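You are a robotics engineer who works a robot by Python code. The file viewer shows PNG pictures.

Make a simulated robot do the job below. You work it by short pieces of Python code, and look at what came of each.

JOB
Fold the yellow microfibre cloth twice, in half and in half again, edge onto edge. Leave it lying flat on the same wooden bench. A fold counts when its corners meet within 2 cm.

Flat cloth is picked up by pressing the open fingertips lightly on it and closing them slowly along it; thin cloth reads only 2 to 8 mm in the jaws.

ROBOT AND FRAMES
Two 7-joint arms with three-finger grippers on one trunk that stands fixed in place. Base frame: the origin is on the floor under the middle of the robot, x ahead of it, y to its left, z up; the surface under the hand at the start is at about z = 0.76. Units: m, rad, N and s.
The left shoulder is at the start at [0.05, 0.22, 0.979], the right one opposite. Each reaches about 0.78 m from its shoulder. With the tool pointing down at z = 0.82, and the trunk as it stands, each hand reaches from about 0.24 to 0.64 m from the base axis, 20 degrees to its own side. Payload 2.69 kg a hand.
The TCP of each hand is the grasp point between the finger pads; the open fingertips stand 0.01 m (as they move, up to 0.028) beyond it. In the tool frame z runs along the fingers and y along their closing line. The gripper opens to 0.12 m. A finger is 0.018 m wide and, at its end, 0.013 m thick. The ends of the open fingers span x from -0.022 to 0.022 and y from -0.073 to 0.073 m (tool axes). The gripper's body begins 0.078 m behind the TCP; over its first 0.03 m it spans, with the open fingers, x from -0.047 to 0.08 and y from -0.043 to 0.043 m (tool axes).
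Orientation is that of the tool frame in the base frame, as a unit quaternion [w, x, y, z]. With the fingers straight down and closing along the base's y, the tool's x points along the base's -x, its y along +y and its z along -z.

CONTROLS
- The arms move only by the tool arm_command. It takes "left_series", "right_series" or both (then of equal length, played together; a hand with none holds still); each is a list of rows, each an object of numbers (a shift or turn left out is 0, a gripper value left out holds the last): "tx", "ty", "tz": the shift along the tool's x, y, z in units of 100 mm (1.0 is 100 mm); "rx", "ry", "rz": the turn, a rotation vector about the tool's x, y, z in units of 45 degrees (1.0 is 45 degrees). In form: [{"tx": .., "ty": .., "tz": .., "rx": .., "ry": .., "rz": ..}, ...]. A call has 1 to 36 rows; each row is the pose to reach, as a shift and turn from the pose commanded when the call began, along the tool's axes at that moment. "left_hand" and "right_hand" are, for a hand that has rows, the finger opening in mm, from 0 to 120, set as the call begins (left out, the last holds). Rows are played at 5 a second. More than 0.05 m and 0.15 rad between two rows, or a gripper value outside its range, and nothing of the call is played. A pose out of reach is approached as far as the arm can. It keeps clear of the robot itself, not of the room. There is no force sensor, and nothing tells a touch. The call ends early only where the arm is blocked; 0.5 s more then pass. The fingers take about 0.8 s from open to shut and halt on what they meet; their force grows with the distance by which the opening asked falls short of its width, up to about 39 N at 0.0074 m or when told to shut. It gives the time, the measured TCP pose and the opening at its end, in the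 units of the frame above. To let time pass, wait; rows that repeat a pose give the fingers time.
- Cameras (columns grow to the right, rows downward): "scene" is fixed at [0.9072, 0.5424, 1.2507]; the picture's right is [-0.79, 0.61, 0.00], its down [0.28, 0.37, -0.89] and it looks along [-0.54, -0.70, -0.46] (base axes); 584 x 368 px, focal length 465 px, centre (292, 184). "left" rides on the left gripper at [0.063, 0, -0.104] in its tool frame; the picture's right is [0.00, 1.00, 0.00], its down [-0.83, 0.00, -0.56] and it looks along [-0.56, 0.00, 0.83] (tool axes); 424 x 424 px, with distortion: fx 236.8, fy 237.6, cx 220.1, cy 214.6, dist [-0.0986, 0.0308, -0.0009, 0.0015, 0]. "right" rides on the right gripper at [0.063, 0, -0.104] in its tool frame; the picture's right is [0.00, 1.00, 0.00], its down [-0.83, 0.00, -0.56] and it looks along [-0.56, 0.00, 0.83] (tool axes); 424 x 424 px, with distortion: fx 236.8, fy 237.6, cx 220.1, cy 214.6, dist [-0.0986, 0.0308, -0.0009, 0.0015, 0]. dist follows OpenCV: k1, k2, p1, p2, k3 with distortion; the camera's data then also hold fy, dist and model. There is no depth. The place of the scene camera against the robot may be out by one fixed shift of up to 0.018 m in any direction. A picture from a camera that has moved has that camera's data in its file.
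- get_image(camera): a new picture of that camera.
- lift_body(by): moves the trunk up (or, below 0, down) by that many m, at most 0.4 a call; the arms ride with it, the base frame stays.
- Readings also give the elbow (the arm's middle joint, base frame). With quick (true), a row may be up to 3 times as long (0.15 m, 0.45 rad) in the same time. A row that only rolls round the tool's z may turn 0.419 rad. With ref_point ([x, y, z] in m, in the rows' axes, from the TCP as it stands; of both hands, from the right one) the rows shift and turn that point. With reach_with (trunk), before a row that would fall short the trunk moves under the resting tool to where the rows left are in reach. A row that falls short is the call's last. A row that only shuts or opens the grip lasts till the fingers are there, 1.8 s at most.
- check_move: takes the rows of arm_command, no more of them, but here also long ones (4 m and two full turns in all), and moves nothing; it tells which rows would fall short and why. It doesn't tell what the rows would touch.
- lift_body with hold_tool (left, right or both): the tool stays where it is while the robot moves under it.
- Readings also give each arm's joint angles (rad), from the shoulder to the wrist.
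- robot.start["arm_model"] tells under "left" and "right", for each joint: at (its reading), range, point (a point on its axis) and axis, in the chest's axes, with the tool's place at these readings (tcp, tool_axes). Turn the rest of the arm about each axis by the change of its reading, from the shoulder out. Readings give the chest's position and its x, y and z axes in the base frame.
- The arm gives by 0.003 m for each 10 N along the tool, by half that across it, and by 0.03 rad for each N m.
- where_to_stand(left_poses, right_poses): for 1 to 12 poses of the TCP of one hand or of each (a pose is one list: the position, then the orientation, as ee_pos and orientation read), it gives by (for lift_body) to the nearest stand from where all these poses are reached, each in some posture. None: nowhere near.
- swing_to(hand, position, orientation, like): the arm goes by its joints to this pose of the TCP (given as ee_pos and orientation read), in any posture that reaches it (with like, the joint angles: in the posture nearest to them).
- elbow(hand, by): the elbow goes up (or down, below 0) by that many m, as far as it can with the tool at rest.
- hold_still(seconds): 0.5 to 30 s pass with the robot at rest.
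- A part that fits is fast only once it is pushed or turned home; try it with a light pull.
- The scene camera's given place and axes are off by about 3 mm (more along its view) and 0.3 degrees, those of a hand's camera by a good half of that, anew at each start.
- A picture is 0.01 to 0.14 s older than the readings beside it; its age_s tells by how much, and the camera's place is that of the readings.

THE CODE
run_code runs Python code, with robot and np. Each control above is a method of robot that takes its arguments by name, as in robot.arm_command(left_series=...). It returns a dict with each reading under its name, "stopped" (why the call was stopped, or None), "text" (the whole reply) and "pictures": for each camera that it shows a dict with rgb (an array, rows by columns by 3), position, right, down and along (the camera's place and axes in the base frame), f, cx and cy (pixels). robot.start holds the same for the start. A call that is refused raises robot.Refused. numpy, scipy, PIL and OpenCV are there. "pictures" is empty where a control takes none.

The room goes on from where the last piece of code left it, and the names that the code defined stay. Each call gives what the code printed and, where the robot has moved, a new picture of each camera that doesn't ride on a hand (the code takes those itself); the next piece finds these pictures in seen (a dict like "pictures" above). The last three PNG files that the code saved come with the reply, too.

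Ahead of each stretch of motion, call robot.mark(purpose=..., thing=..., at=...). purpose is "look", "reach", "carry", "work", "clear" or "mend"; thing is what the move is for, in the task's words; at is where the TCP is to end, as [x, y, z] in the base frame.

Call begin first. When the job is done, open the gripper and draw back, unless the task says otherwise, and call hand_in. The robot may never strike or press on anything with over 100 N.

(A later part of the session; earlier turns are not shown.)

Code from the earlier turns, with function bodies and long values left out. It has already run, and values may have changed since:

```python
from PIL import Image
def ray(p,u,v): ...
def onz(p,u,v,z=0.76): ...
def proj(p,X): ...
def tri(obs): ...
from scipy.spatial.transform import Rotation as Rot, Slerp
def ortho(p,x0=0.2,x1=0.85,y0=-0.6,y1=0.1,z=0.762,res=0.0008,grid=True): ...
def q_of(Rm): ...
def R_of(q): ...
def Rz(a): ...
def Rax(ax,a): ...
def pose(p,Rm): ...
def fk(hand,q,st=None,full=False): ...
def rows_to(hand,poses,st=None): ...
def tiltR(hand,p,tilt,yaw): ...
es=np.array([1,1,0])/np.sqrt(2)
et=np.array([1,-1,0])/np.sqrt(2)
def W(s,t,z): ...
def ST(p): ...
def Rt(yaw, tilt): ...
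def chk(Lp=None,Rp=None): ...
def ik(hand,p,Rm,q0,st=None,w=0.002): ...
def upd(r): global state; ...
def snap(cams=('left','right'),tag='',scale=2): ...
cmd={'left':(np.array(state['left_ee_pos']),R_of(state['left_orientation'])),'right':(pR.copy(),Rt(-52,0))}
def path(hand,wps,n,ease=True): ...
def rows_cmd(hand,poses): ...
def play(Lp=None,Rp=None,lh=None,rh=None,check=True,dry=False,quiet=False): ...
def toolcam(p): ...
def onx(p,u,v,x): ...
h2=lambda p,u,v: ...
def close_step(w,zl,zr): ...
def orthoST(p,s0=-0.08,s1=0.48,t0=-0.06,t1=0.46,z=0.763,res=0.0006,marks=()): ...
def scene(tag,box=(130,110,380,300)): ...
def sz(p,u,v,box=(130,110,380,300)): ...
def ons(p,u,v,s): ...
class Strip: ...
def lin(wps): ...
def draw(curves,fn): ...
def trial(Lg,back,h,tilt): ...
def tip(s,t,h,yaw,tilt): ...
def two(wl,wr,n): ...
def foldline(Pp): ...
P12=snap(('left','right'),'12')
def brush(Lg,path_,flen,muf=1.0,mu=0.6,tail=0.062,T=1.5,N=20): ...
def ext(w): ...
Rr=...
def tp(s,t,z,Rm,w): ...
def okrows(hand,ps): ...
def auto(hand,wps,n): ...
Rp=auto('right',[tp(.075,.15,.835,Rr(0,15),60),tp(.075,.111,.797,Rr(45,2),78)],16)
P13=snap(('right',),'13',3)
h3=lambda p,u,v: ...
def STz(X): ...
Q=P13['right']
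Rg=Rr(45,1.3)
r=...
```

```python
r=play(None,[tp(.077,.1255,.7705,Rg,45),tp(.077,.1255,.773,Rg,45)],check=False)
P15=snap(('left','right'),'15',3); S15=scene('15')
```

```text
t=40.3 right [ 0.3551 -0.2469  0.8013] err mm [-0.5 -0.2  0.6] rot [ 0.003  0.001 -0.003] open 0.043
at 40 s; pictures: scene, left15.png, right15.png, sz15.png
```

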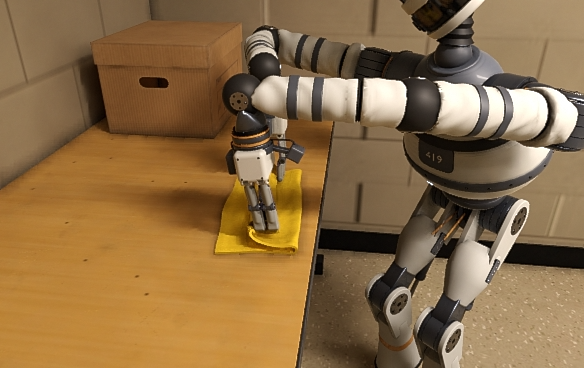

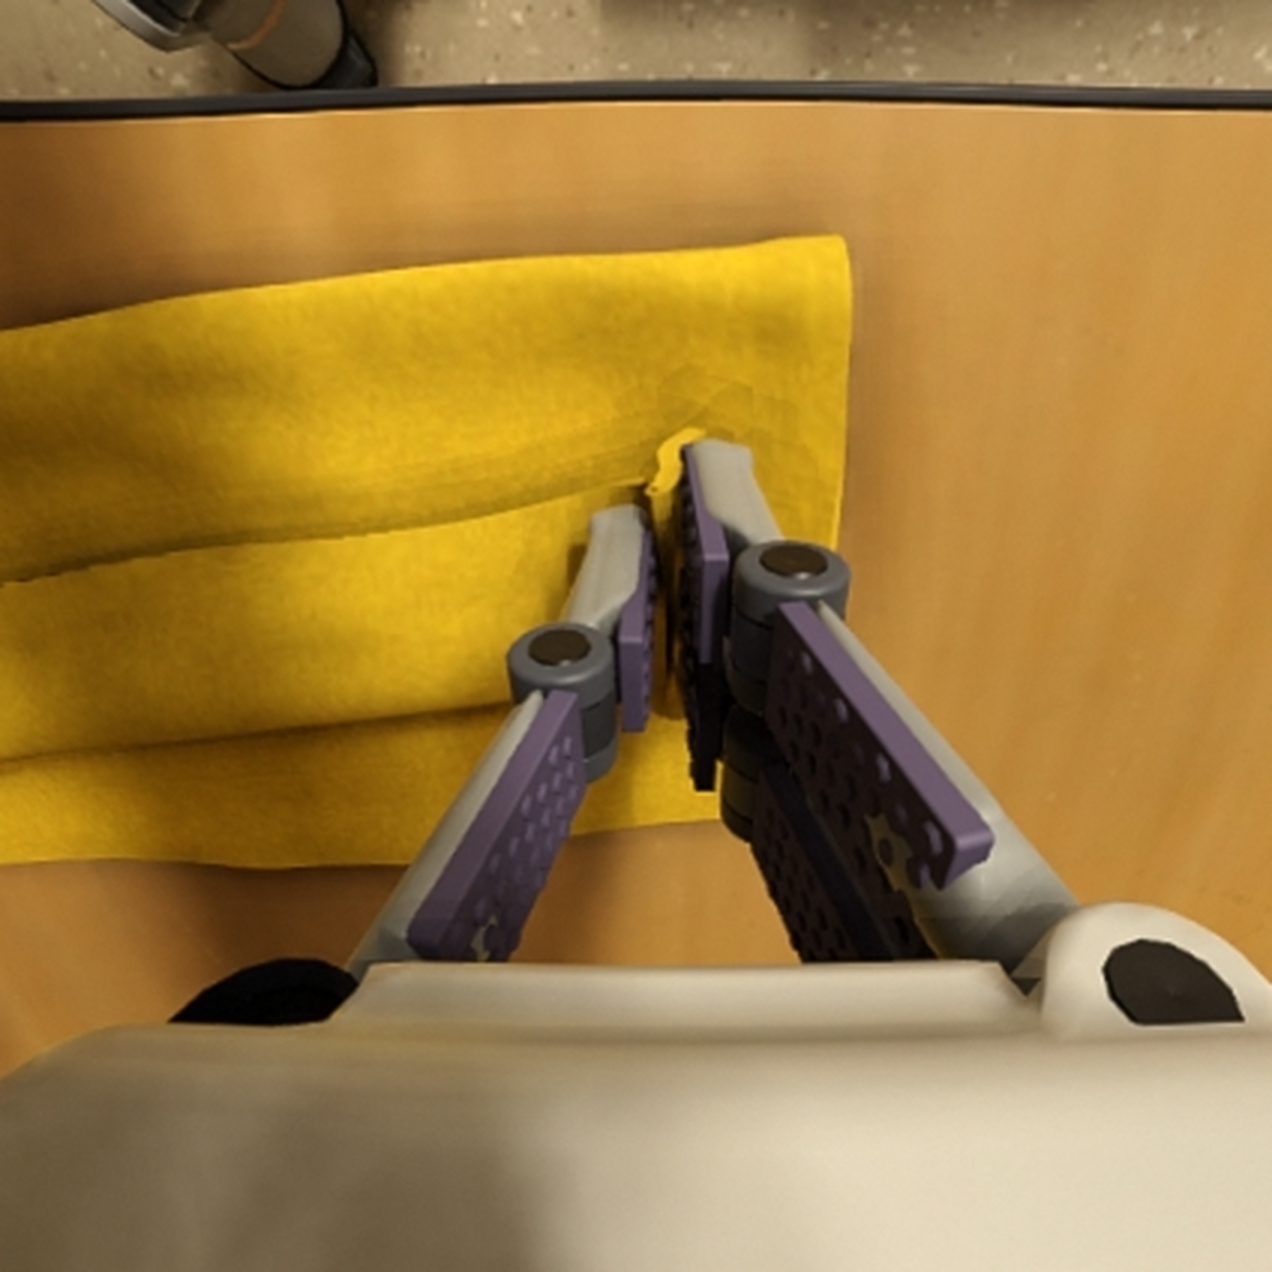

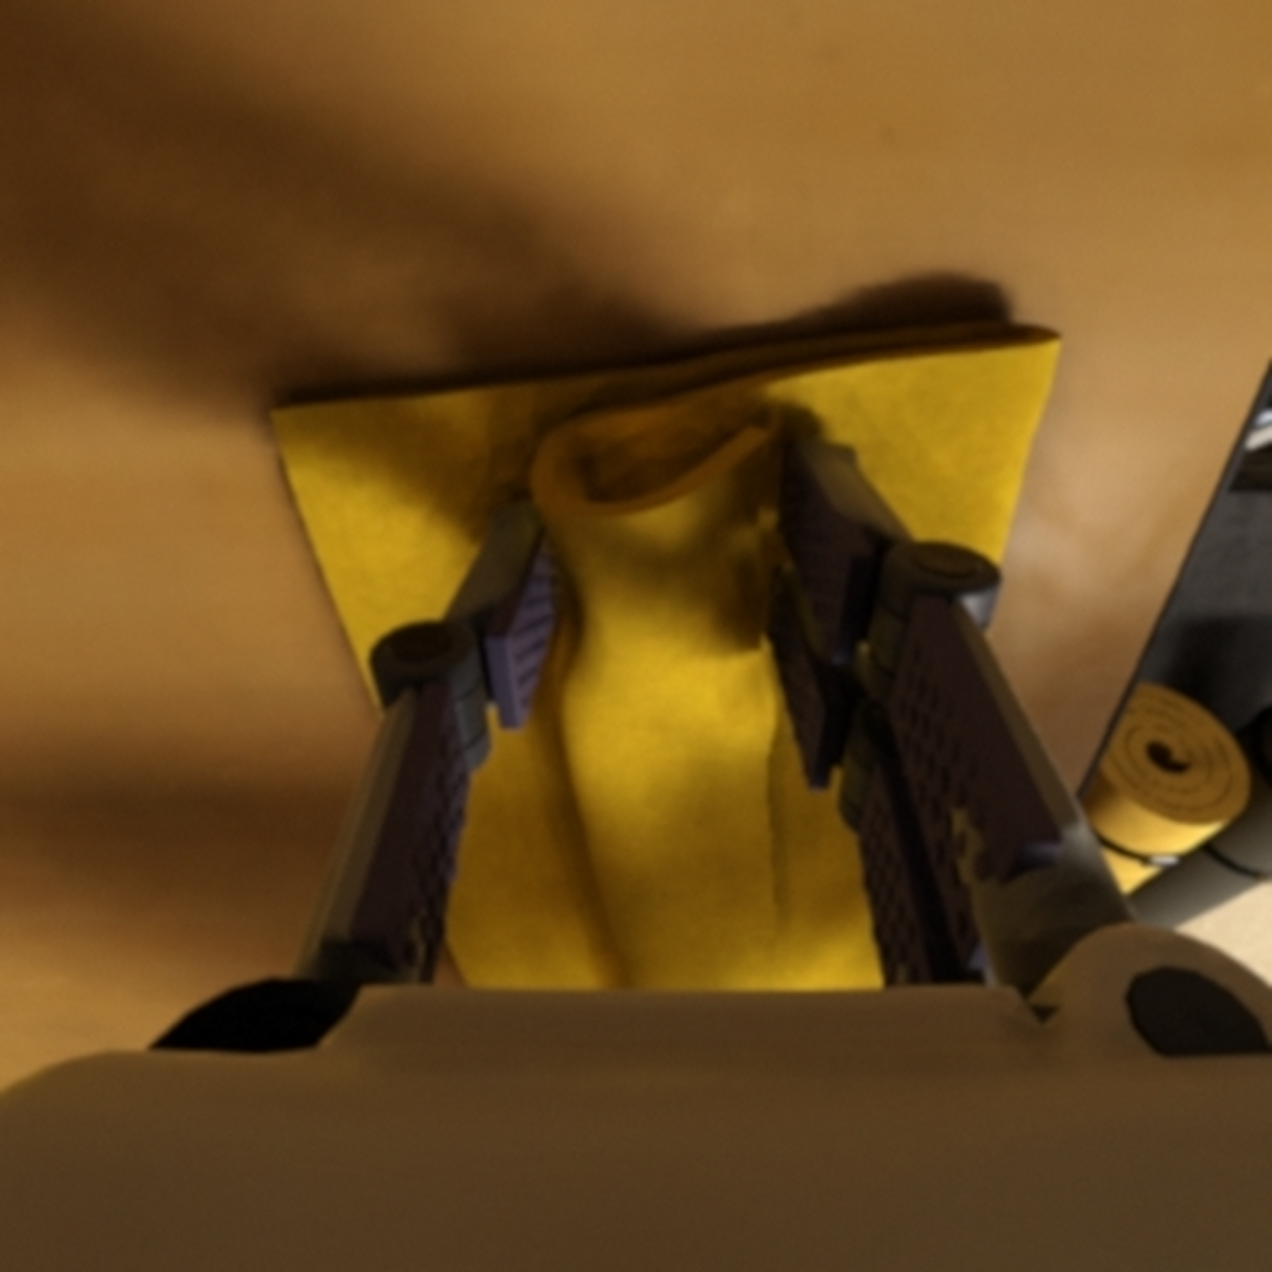

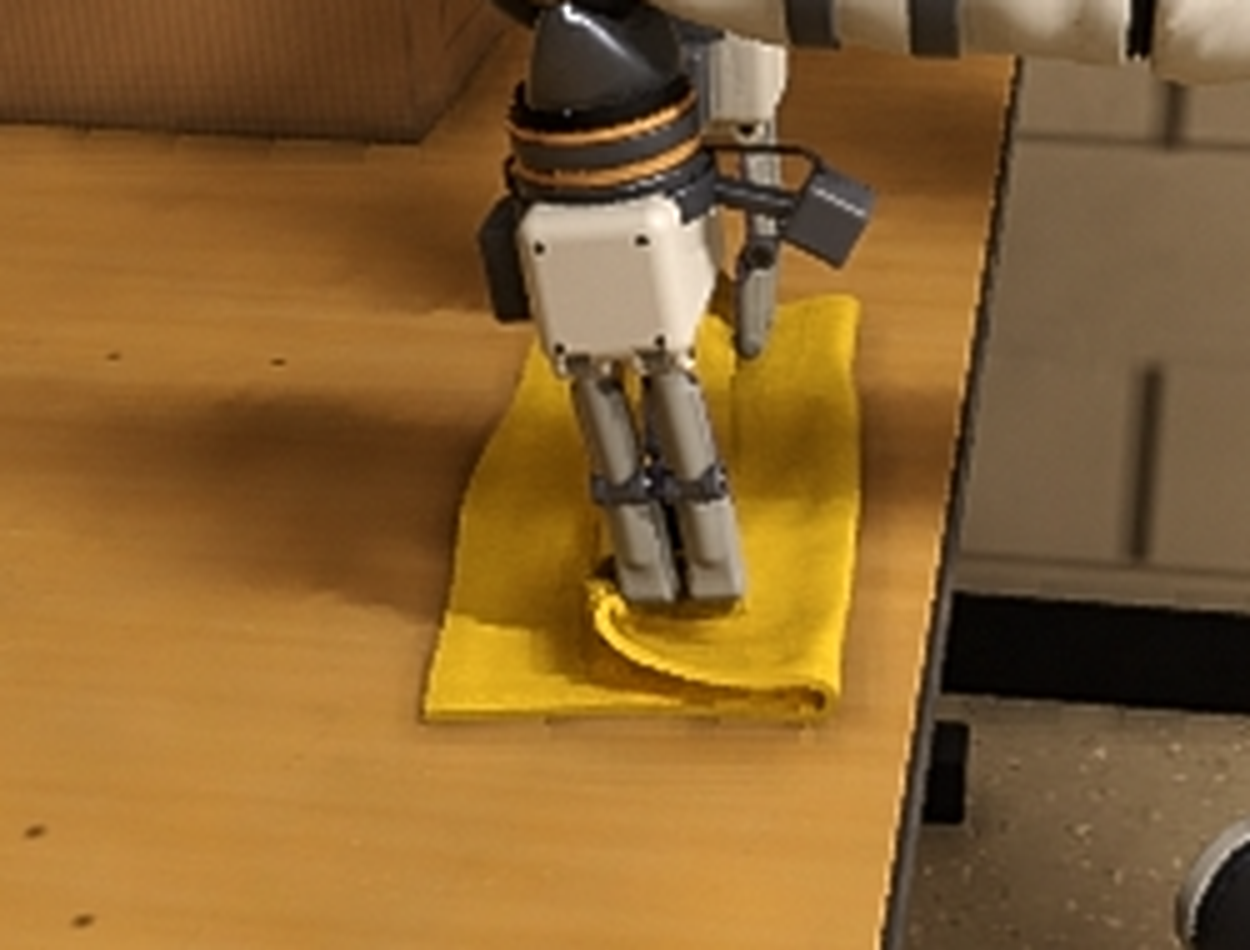

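```python
for w in (34,23,12):
    r=play(None,[tp(.077,.147-w/2000,.7735,Rg,w)],rh=w,check=False)
r=play(None,[tp(.077,.144,.7735,Rg,6)]*2,rh=0,check=False)
P16=snap(('left','right'),'16',3); S16=scene('16')
```

```text
t=41.1 right [ 0.3582 -0.2501  0.8026] err mm [-0.6 -0.2  1.1] rot [ 0.    -0.003 -0.005] open 0.033
t=41.7 right [ 0.3631 -0.253   0.8007] err mm [ 0.4  0.8 -0.6] rot [-0.001  0.001 -0.003] open 0.0227
t=42.2 right [ 0.3663 -0.2576  0.7996] err mm [-0.3  0.1 -0.9] rot [ 0.002 -0.002 -0.005] open 0.01
t=42.8 right [ 0.3685 -0.2601  0.7996] err mm [-0.2 -0.3 -0.2] rot [ 0.002 -0.002 -0.005] open 0.0056
at 43 s; pictures: scene, left16.png, right16.png, sz16.png
```

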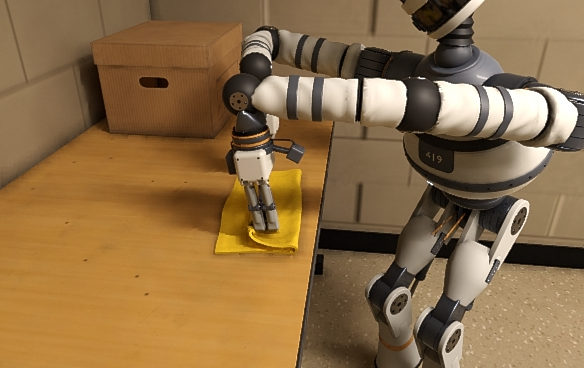

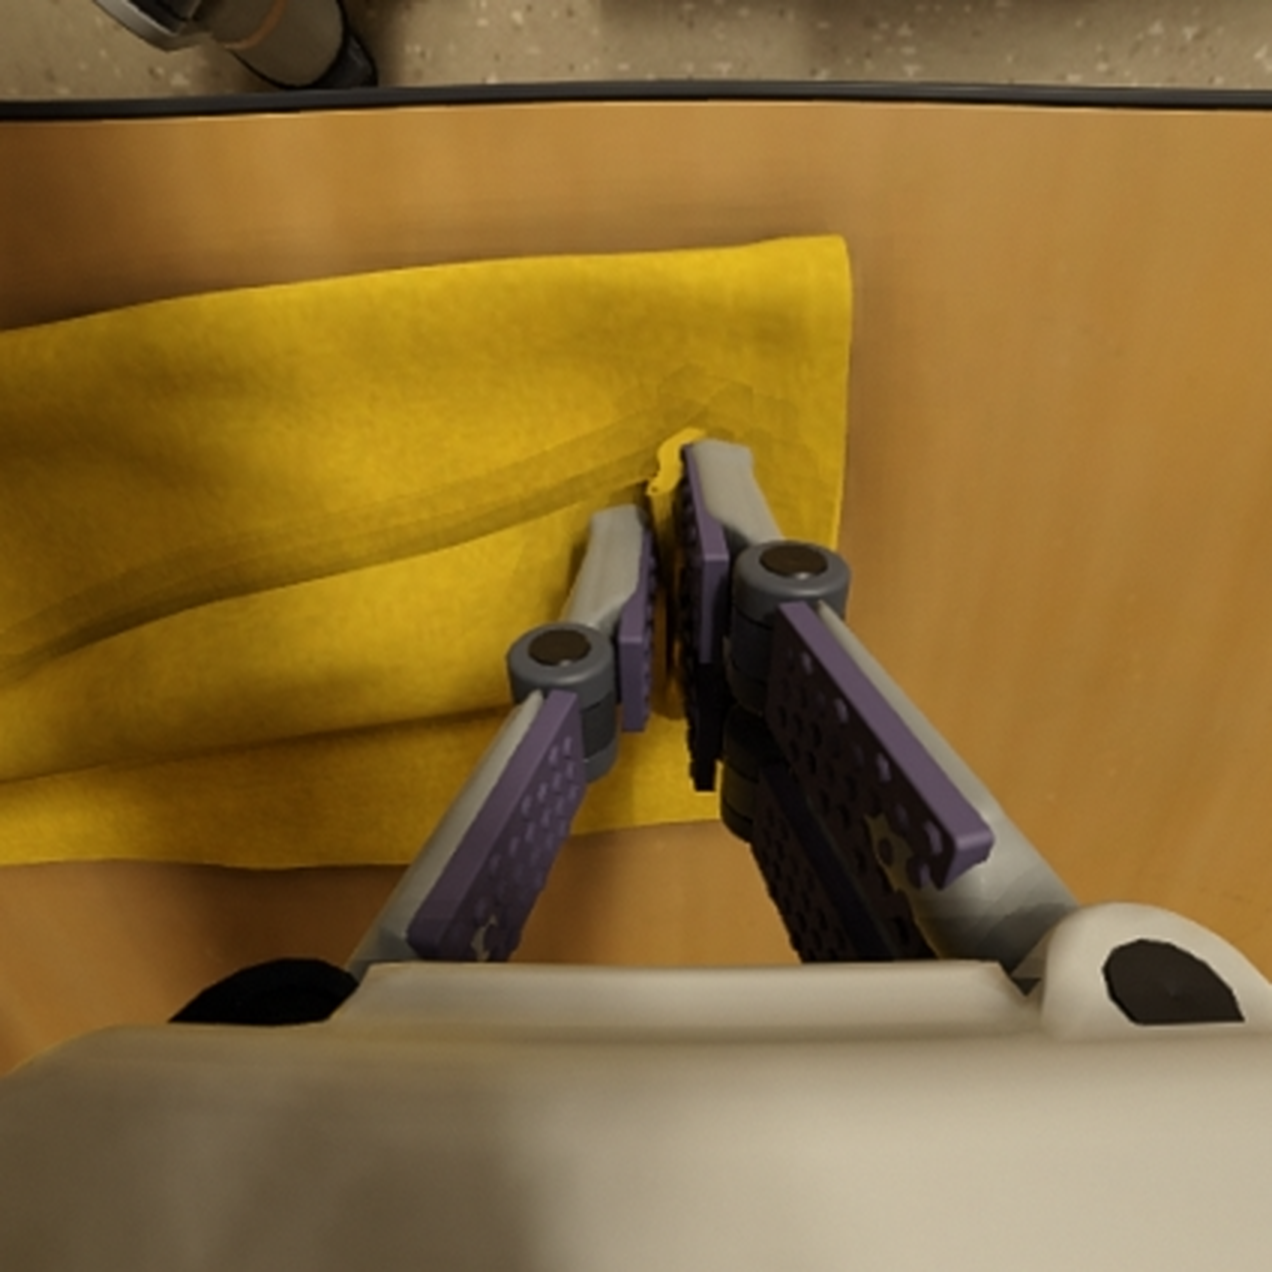

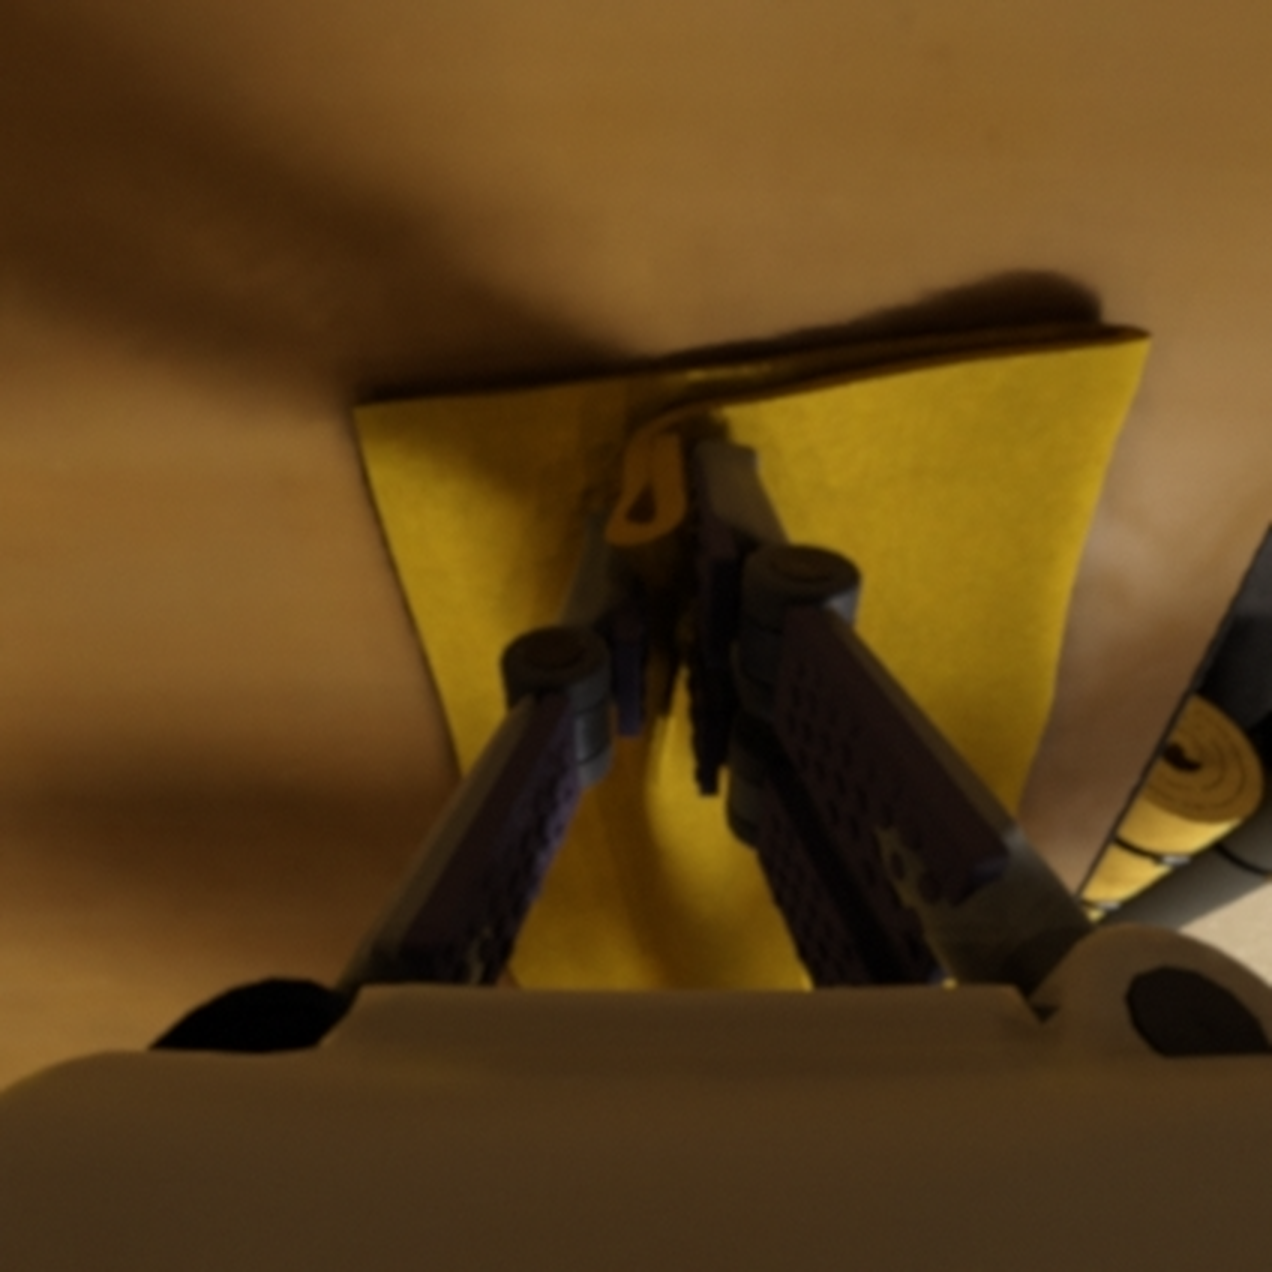

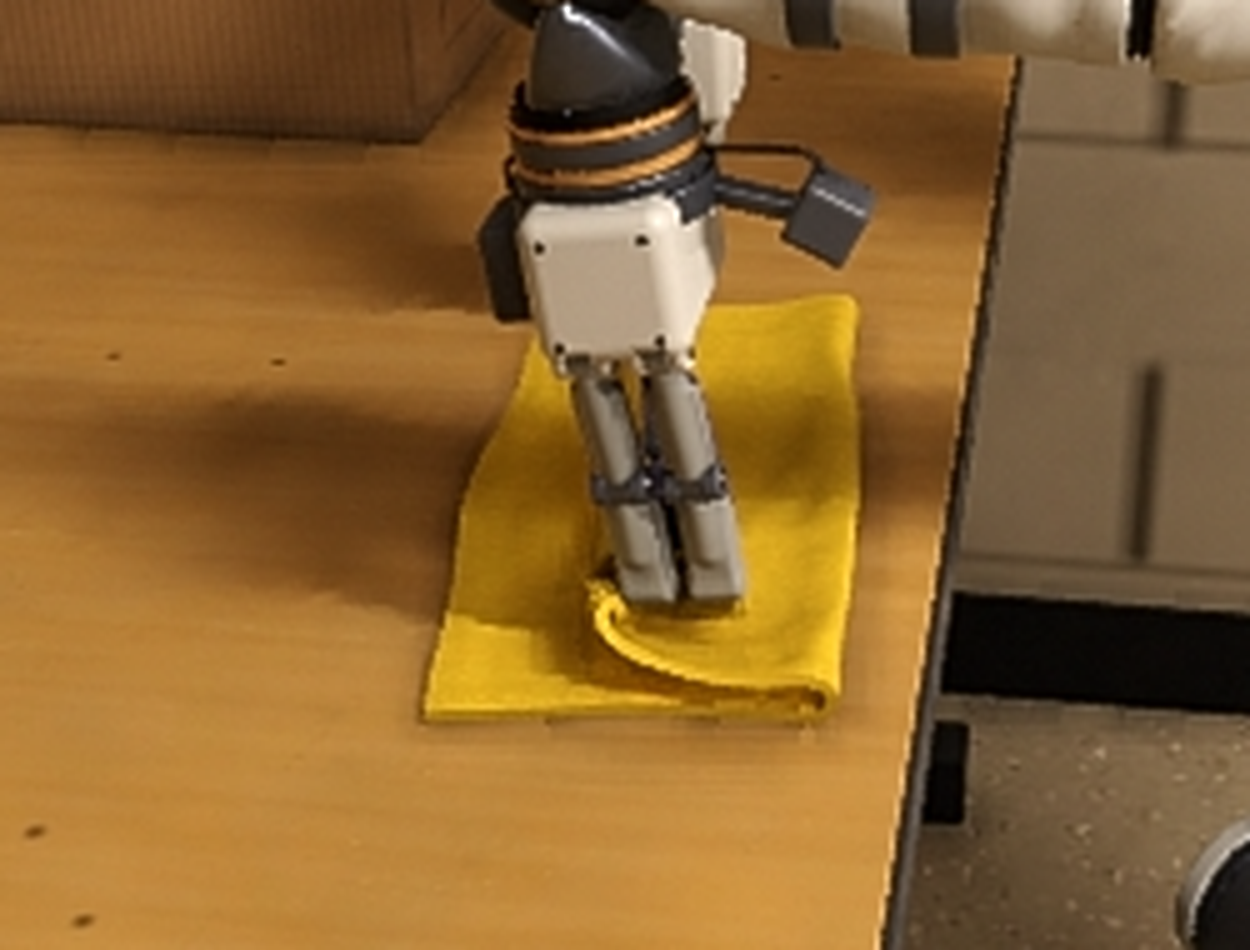

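```python
Q=P16['right'];QL=P16['left']
print('D',STz(onz(*h3(Q,354,410),.765)),'fold R',STz(onz(*h3(Q,1150,338),.774)),'lower side edge',[STz(onz(*h3(Q,u,v),.765)) for u,v in [(600,383),(1000,330)]])
print('top side edge',[STz(onz(*h3(Q,u,v),z)) for u,v,z in [(730,406,.771),(900,373,.772),(640,435,.776)]])
print('C',STz(onz(*sz(S16,424,714),.764)),'far L',[STz(onz(*h3(QL,u,v),.765)) for u,v in [(5,863),(130,858),(280,868),(600,830),(715,819)]])
print('fold L',[STz(onz(*h3(QL,u,v),.774)) for u,v in [(5,332),(200,292),(450,260),(700,247),(842,237)]])
print('side L',[STz(onz(*h3(QL,u,v),z)) for u,v,z in [(852,290,.776),(840,540,.77)]])
Image.fromarray(orthoST(S16,t1=0.3,z=.766)).save('oS.png')
```

```text
D [0.0505 0.2045 0.765 ] fold R [0.034  0.0573 0.774 ] lower side edge [array([0.046 , 0.1564, 0.765 ]), array([0.0352, 0.0813, 0.765 ])]
top side edge [array([0.0487, 0.1322, 0.771 ]), array([0.042 , 0.1016, 0.772 ]), array([0.0527, 0.1488, 0.776 ])]
C [0.3773 0.1751 0.764 ] far L [array([0.0973, 0.2005, 0.765 ]), array([0.1436, 0.197 , 0.765 ]), array([0.1946, 0.1995, 0.765 ]), array([0.2984, 0.1826, 0.765 ]), array([0.3327, 0.1787, 0.765 ])]
fold L [array([0.1757, 0.0413, 0.774 ]), array([0.2219, 0.0352, 0.774 ]), array([0.2754, 0.0314, 0.774 ]), array([0.3254, 0.03  , 0.774 ]), array([0.3535, 0.0281, 0.774 ])]
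side L [array([0.3558, 0.0378, 0.776 ]), array([0.3597, 0.0918, 0.77  ])]
at 43 s; pictures: oS.png
```

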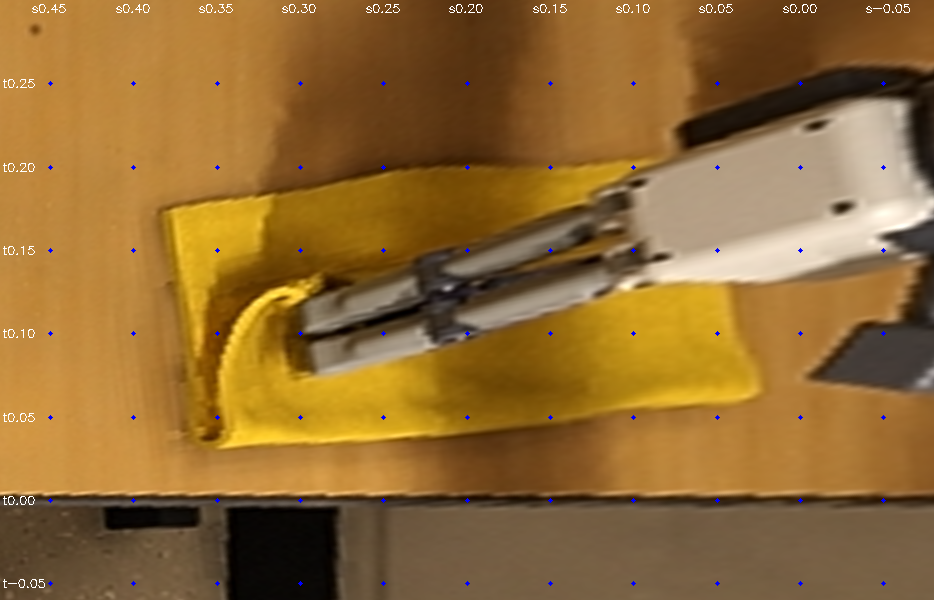

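```python
class Strip2(Strip):
    def __init__(s,Lg,mu,Ln,nc,off,l=0.0125):
        N=int(round(Ln/l)); Strip.__init__(s,Lg,mu,N,Ln); s.nc=nc; s.off=off; s.free=False
    def run(s,traj,T):
        l=s.l;m=l;dt=1e-4;ks=m*0.25/dt**2*0.8;n=int(T/dt);x=s.x;v=s.v;nc=s.nc
        for i in range(n):
            if i%20==0:
                p,a=traj((i+1)/n); d=np.array([np.cos(a),np.sin(a)])
                tg=np.array([p+d*(j*l-s.off) for j in range(nc)]); vv=(tg-x[:nc])/(20*dt)
            e=np.diff(x,axis=0);ln=np.hypot(e[:,0],e[:,1]);u=e/ln[:,None]
            f=np.zeros_like(x);ft=(ks*(ln-l))[:,None]*u; f[:-1]+=ft;f[1:]-=ft
            th=np.arctan2(u[:-1,0]*u[1:,1]-u[:-1,1]*u[1:,0],(u[:-1]*u[1:]).sum(1));M=s.B*th/l
            nn=np.stack([-u[:,1],u[:,0]],1)/ln[:,None];a1=M[:,None]*nn[:-1];a2=M[:,None]*nn[1:]
            f[:-2]-=a1;f[1:-1]+=a1+a2;f[2:]-=a2
            v+=dt*(f/m);v[:,1]-=dt*9.81;v*=1-dt*8
            dv=v[:-2]-2*v[1:-1]+v[2:]; v[1:-1]+=0.004*dv; v[:-2]-=0.002*dv; v[2:]-=0.002*dv
            c=x[:,1]+dt*v[:,1]<0
            J=np.where(c,-x[:,1]/dt-v[:,1],0); v[:,1]+=J
            v[:,0]-=np.clip(v[:,0],-s.mu*J,s.mu*J)
            if not s.free: v[:nc]=vv
            x+=dt*v
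def relay(kind,wps,Lg=0.019):
    if kind=='L': s=Strip2(Lg,0.6,0.322,4,0.015); a0=0; x0=0.015
    else: s=Strip2(Lg,0.6,0.251+0.0125,2,0.0125); a0=0; x0=0.0125
    tf=s.x[-1,0]; cur=[]; out=[]
    prev=(s.x[0,0]+x0,0,0)
    for b,h,a in wps:
        w=(tf-b,h,a); s.run(lin([prev,w]),0.6); prev=w; cur.append(s.x.copy()-[tf-0.2,0]); k=s.x[:,1]<0.04
        out.append((round(s.x[-1,0]-s.x[k,0].min(),4),round(s.x[-1,0]-tf,3)))
    return out,cur
o,c=relay('L',[(0.22,0.11,0),(0.14,0.115,-8),(0.128,0.085,-8),(0.112,0.055,-8),(0.098,0.032,-6),(0.09,0.028,-4)]);print(o);draw(c,'sima.png')
o,c=relay('R',[(0.19,0.07,-60),(0.13,0.075,-100),(0.11,0.055,-115),(0.092,0.035,-130),(0.08,0.022,-140),(0.074,0.018,-145)]);print(o);draw(c,'simb.png')
Tq=toolcam(Q)
print([onx(Tq,u*2/3,v*2/3,.024) for u,v in [(665,437),(635,543),(640,435)]])
```

```text
[(np.float64(0.1848), np.float64(0.007)), (np.float64(0.1644), np.float64(0.007)), (np.float64(0.1713), np.float64(0.007)), (np.float64(0.161), np.float64(0.007)), (np.float64(0.1608), np.float64(0.007)), (np.float64(0.1608), np.float64(0.007))]
[(np.float64(0.1936), np.float64(0.006)), (np.float64(0.1711), np.float64(0.006)), (np.float64(0.1718), np.float64(0.006)), (np.float64(0.1649), np.float64(0.006)), (np.float64(0.1602), np.float64(0.006)), (np.float64(0.1573), np.float64(0.006))]
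[array([0.024 , 0.0007, 0.0208]), array([ 0.024 , -0.0033, -0.0225]), array([ 0.024 , -0.0038,  0.022 ])]
at 43 s; pictures: sima.png, simb.png
```

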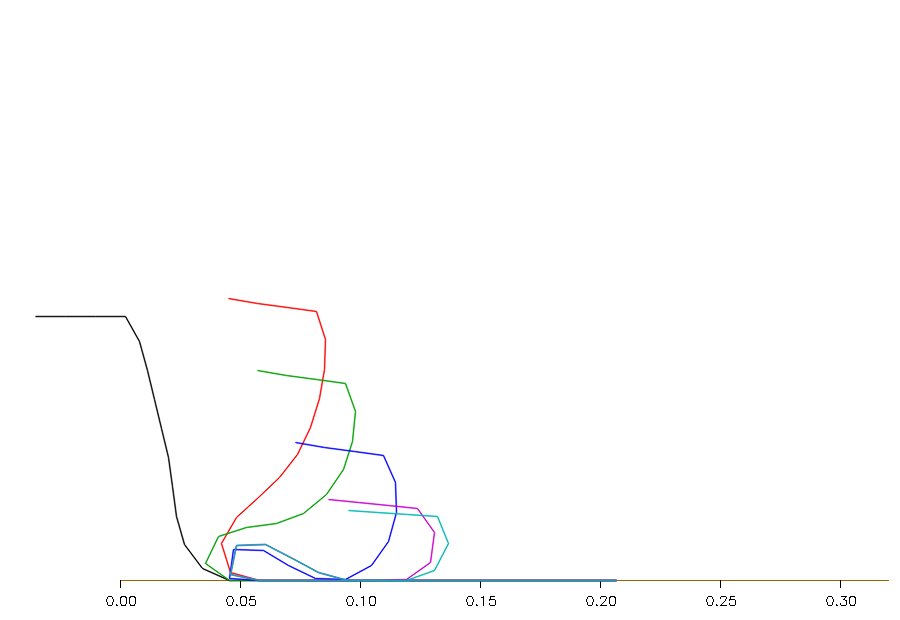

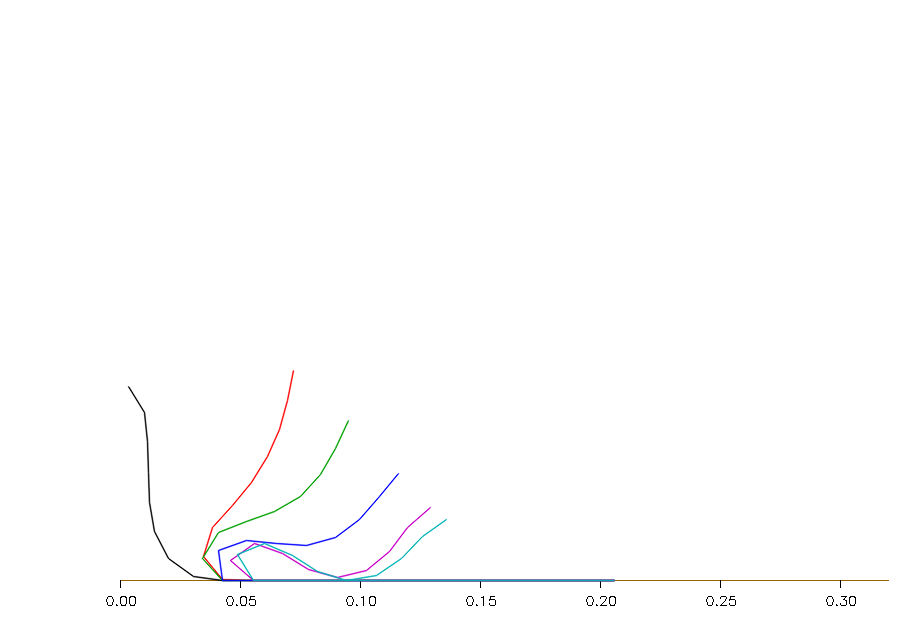

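```python
Dst=np.array([0.0505,0.2045]); Cst=np.array([0.375,0.1751]); ea=(Cst-Dst)/np.linalg.norm(Cst-Dst); eb=np.array([ea[1],-ea[0]])
def AB(X): q=(ST(X) if len(X)==3 else np.array(X))-Dst; return np.array([q@ea,q@eb]).round(4)
dy=np.degrees(np.arctan2(-ea[1],ea[0])); print(ea,eb,dy)
def tl_(a,b,h,tilt):
    s,t=Dst+a*ea+b*eb; return tip(s,t,h,-45+dy,tilt)
def tr_(a,b,h,roll,w=6):
    s,t=Dst+a*ea+b*eb; return tp(s,t,0.763+h,Rz(dy)@Rr(45,roll),w)
Lp,Rp=two([tl_(.276,.112,.082,-8),tl_(.276,.143,.112,-8)],[tr_(.030,.088,.05,5),tr_(.028,.132,.07,10)],9)
robot.mark(purpose='mend',thing='re-lay the first fold of the yellow cloth at its middle',at=tl_(.276,.105,.034,-8)[0].tolist())
r=play(Lp,Rp)
P17=snap(('left','right'),'17',3); S17=scene('17')
```

```text
[ 0.9959 -0.0902] [-0.0902 -0.9959] 5.176916513530531
t=45.1 left [ 0.4632 -0.0208  0.9011] err mm [ 1.1 -1.1 -0.6] rot [ 0.001 -0.002  0.001] open 0.0045
t=45.1 right [ 0.3127 -0.2191  0.8593] err mm [ 0.3 -1.3  0.4] rot [ 0.005 -0.002  0.003] open 0.0045
at 45 s; pictures: scene, left17.png, right17.png, sz17.png
```

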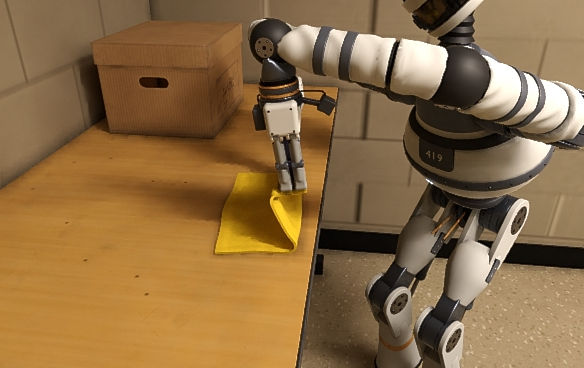

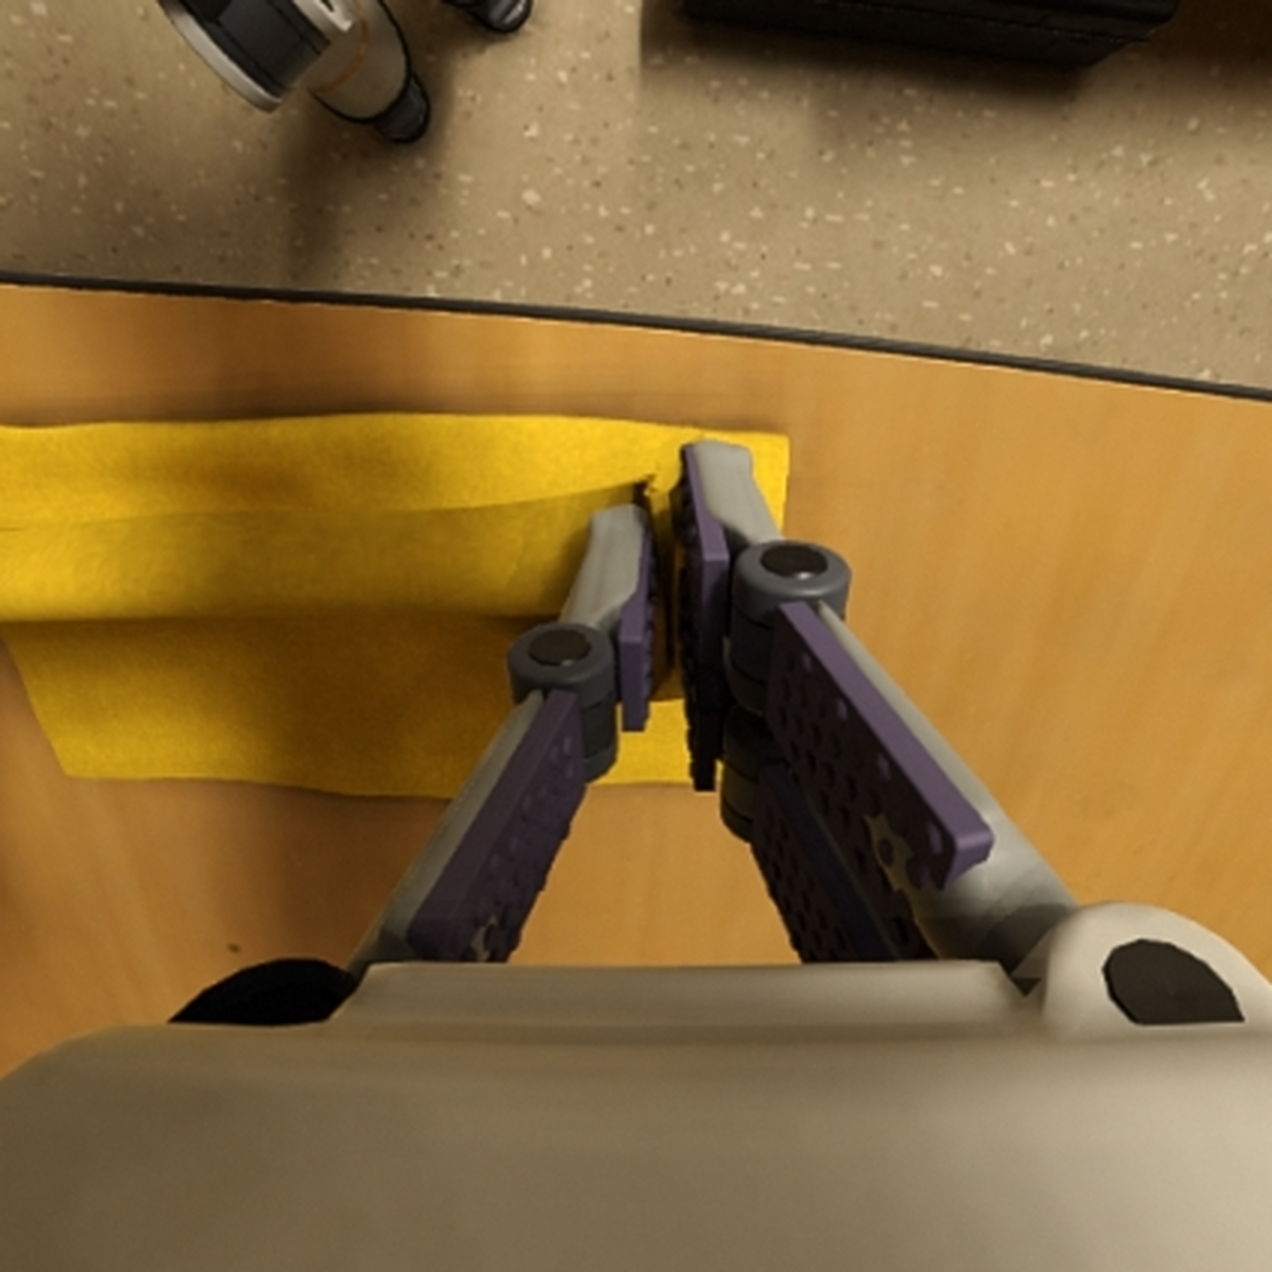

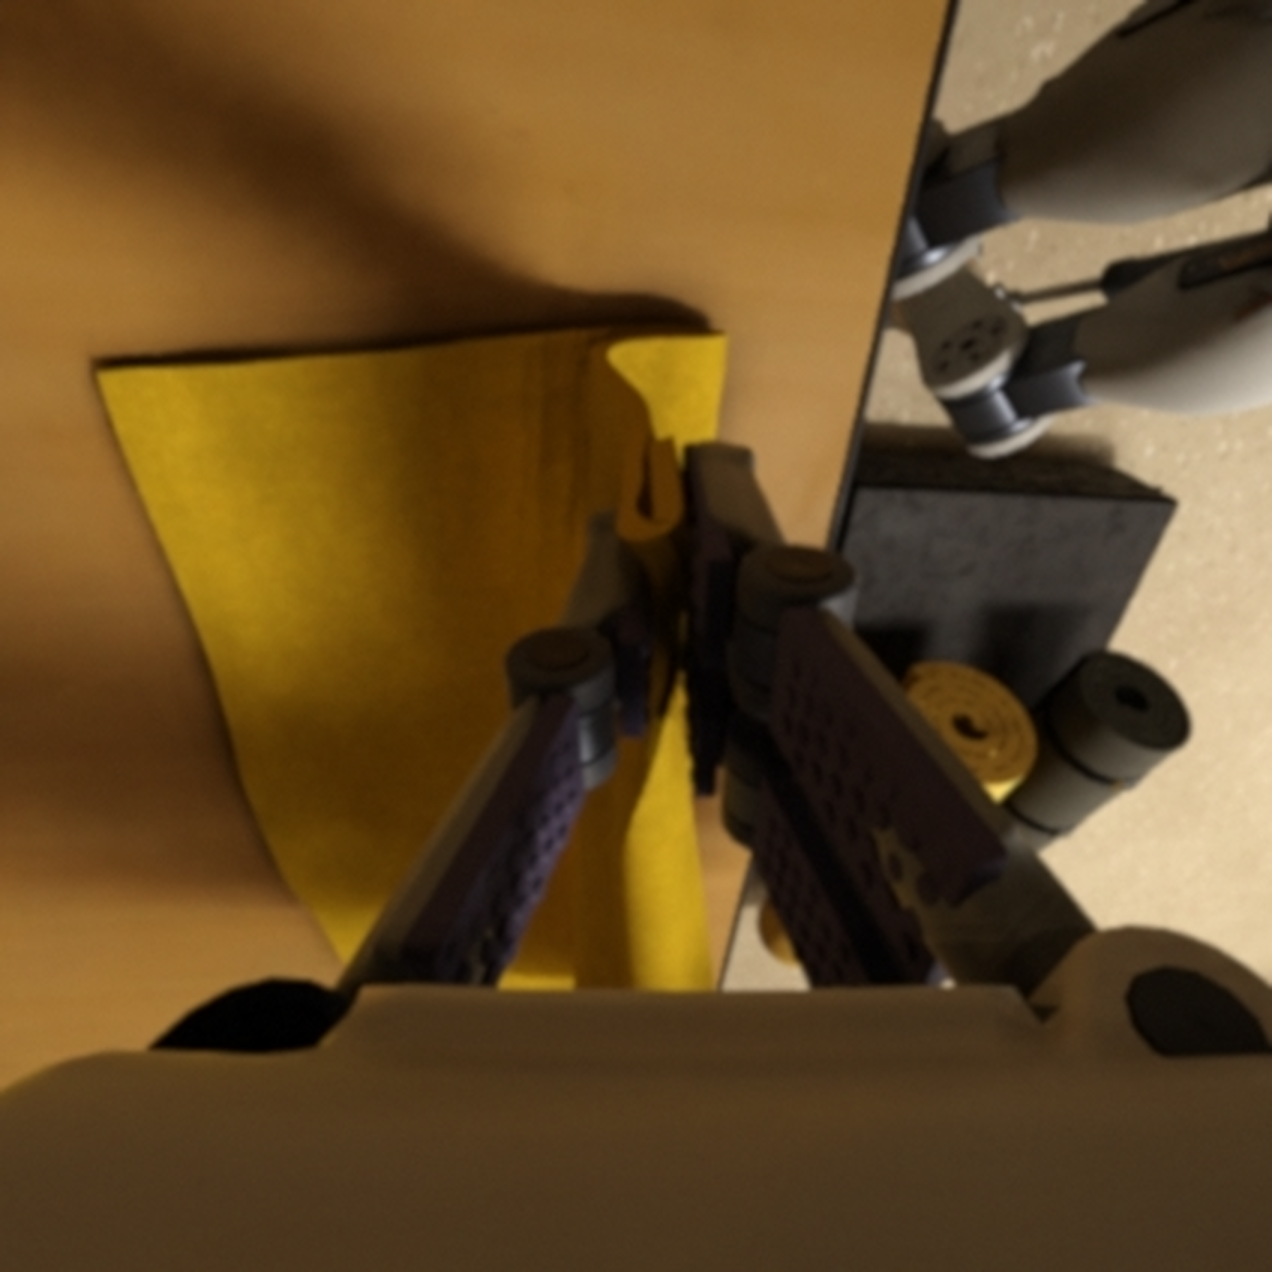

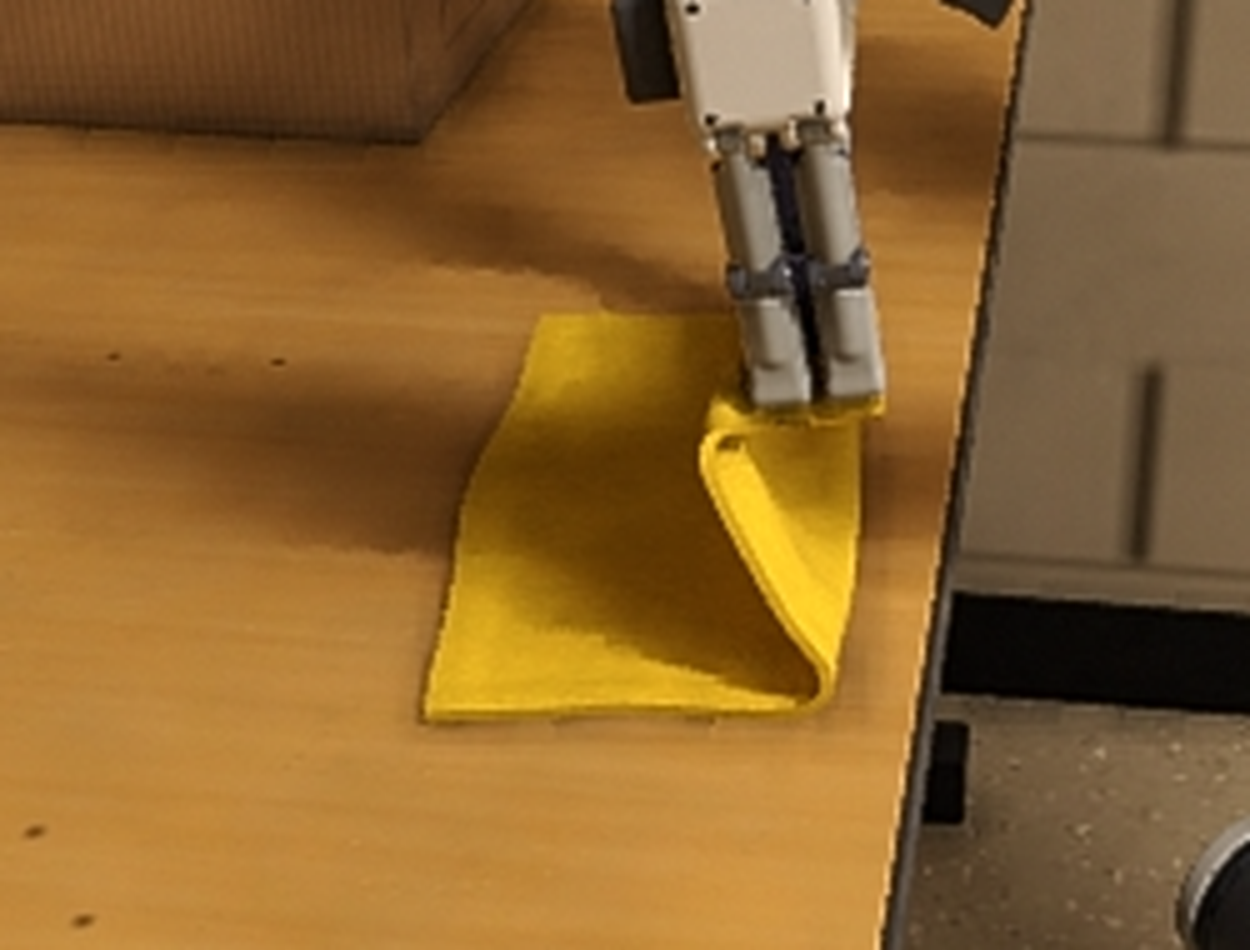

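```python
Q=P17['right'];QL=P17['left']
print('D',AB(onz(*h3(Q,97,370),.765)),AB(onz(*h3(QL,68,775),.765)),'C',AB(onz(*sz(S17,424,714),.764)))
print('fold R',AB(onz(*h3(Q,727,335),.775)))
print('fold L',[AB(onz(*h3(QL,u,v),.777)) for u,v in [(5,426),(200,422),(400,413),(600,418),(788,436)]])
def ona(p,u,v,a):
    o,d=ray(p,u,v); n=ea[0]*es+ea[1]*et; X0=W(*(Dst+a*ea),0); X=o+d*((X0-o)@n)/(d@n); return np.r_[AB(X),X[2]-.763]
pr=np.array([ona(*sz(S17,u,v),a) for u,v,a in [(424,716,.327),(600,708,.326),(790,712,.324),(818,700,.323),(826,675,.322),(800,640,.320),(750,555,.313),(708,470,.305),(708,440,.300),(730,428,.295),(800,420,.29),(880,415,.287)]])
print(pr, np.cumsum(np.linalg.norm(np.diff(pr,axis=0),axis=1)))
Image.fromarray(S17['rgb']).crop((255,180,325,260)).resize((980,1120),Image.BICUBIC).save('z.png')
```

```text
D [0.0001 0.0004] [0.0023 0.0005] C [ 0.3281 -0.0002]
fold R [-0.002   0.1591]
fold L [array([0.0494, 0.156 ]), array([0.1212, 0.1551]), array([0.1909, 0.1559]), array([0.2565, 0.1532]), array([0.3176, 0.1473])]
[[ 0.327  -0.0006 -0.0007]
 [ 0.326   0.0619  0.0038]
 [ 0.324   0.1287  0.0024]
 [ 0.323   0.1385  0.0071]
 [ 0.322   0.1413  0.0171]
 [ 0.32    0.1321  0.0302]
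 [ 0.313   0.1146  0.0602]
 [ 0.305   0.1001  0.0891]
 [ 0.3     0.0999  0.098 ]
 [ 0.295   0.1071  0.1001]
 [ 0.29    0.131   0.101 ]
 [ 0.287   0.1586  0.1019]] [0.0627 0.1295 0.1404 0.1509 0.167  0.2024 0.2357 0.2459 0.255  0.2794
 0.3072]
at 45 s; pictures: z.png
```

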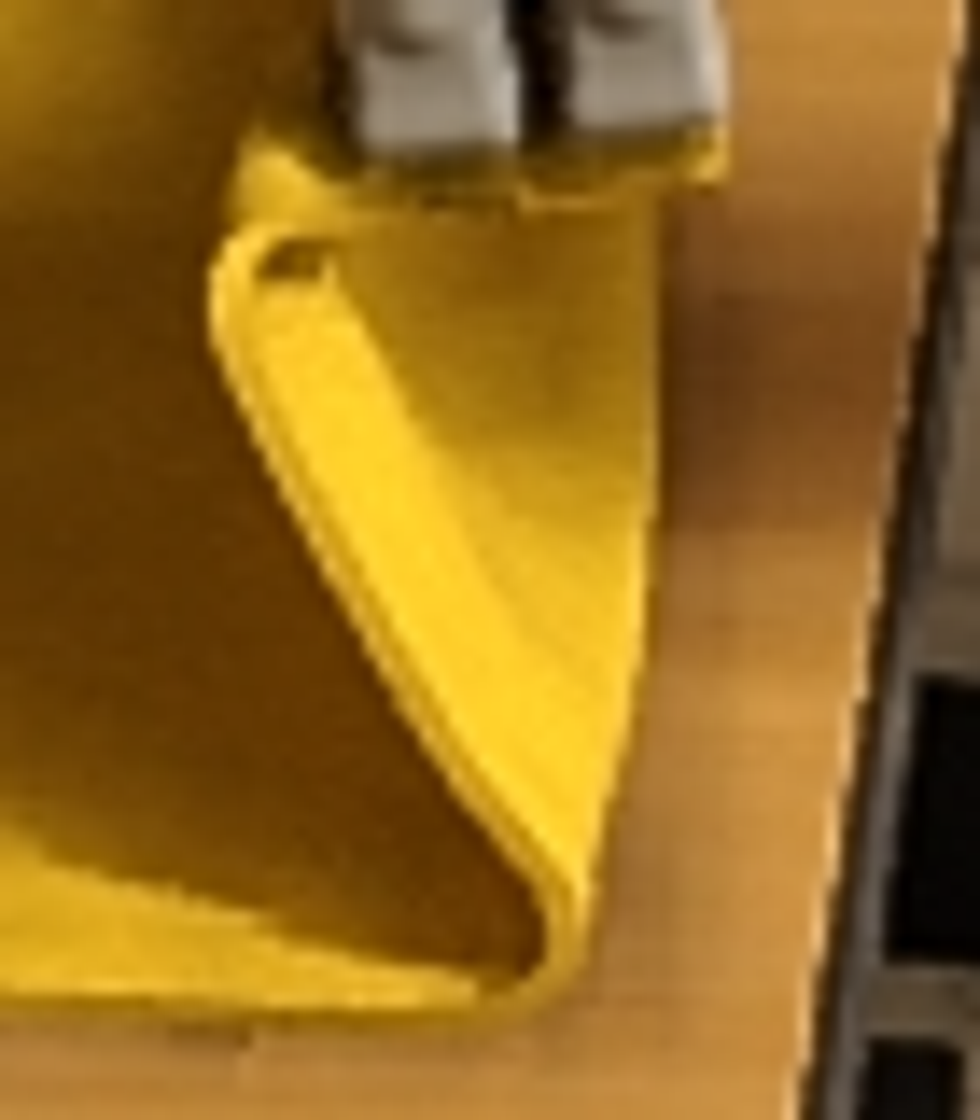

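```python
Lp,Rp=two([tl_(.277,.145,.085,-8),tl_(.277,.128,.055,-8),tl_(.277,.112,.036,-8)],[tr_(.028,.124,.052,24),tr_(.028,.110,.036,38),tr_(.028,.100,.026,48)],10)
r=play(Lp,Rp)
P18=snap(('left','right'),'18',3); S18=scene('18')
def fl(p,us,z=.773,v0=20,v1=260):
    im=p['rgb'].astype(float); ratio=(im[...,2]+1)/(im[...,0]+1); g=(im[...,1]+1)/(im[...,0]+1); m=(ratio<0.2)&(g>0.68); row=[]
    for u in us:
        idx=[v for v in range(v0,v1) if m[v:v+6,u].all()]
        if idx: row.append(AB(onz(p,u,idx[0]-.5,z)).tolist())
    return row
print(fl(P18['left'],[5,60,110,170,220,260,280]))
```

```text
t=47.5 left [ 0.4873 -0.0392  0.8248] err mm [ 0.7 -0.4 -0.9] rot [0.002 0.    0.001] open 0.0045
t=47.5 right [ 0.3478 -0.2472  0.8062] err mm [-0.7  0.7 -0.4] rot [ 0.002 -0.003  0.   ] open 0.0045
[[0.1305, 0.1539], [0.1706, 0.155], [0.2051, 0.1543], [0.2447, 0.1526], [0.2769, 0.1497], [0.3028, 0.1498], [0.3158, 0.1493]]
at 47 s; pictures: scene, left18.png, right18.png, sz18.png
```

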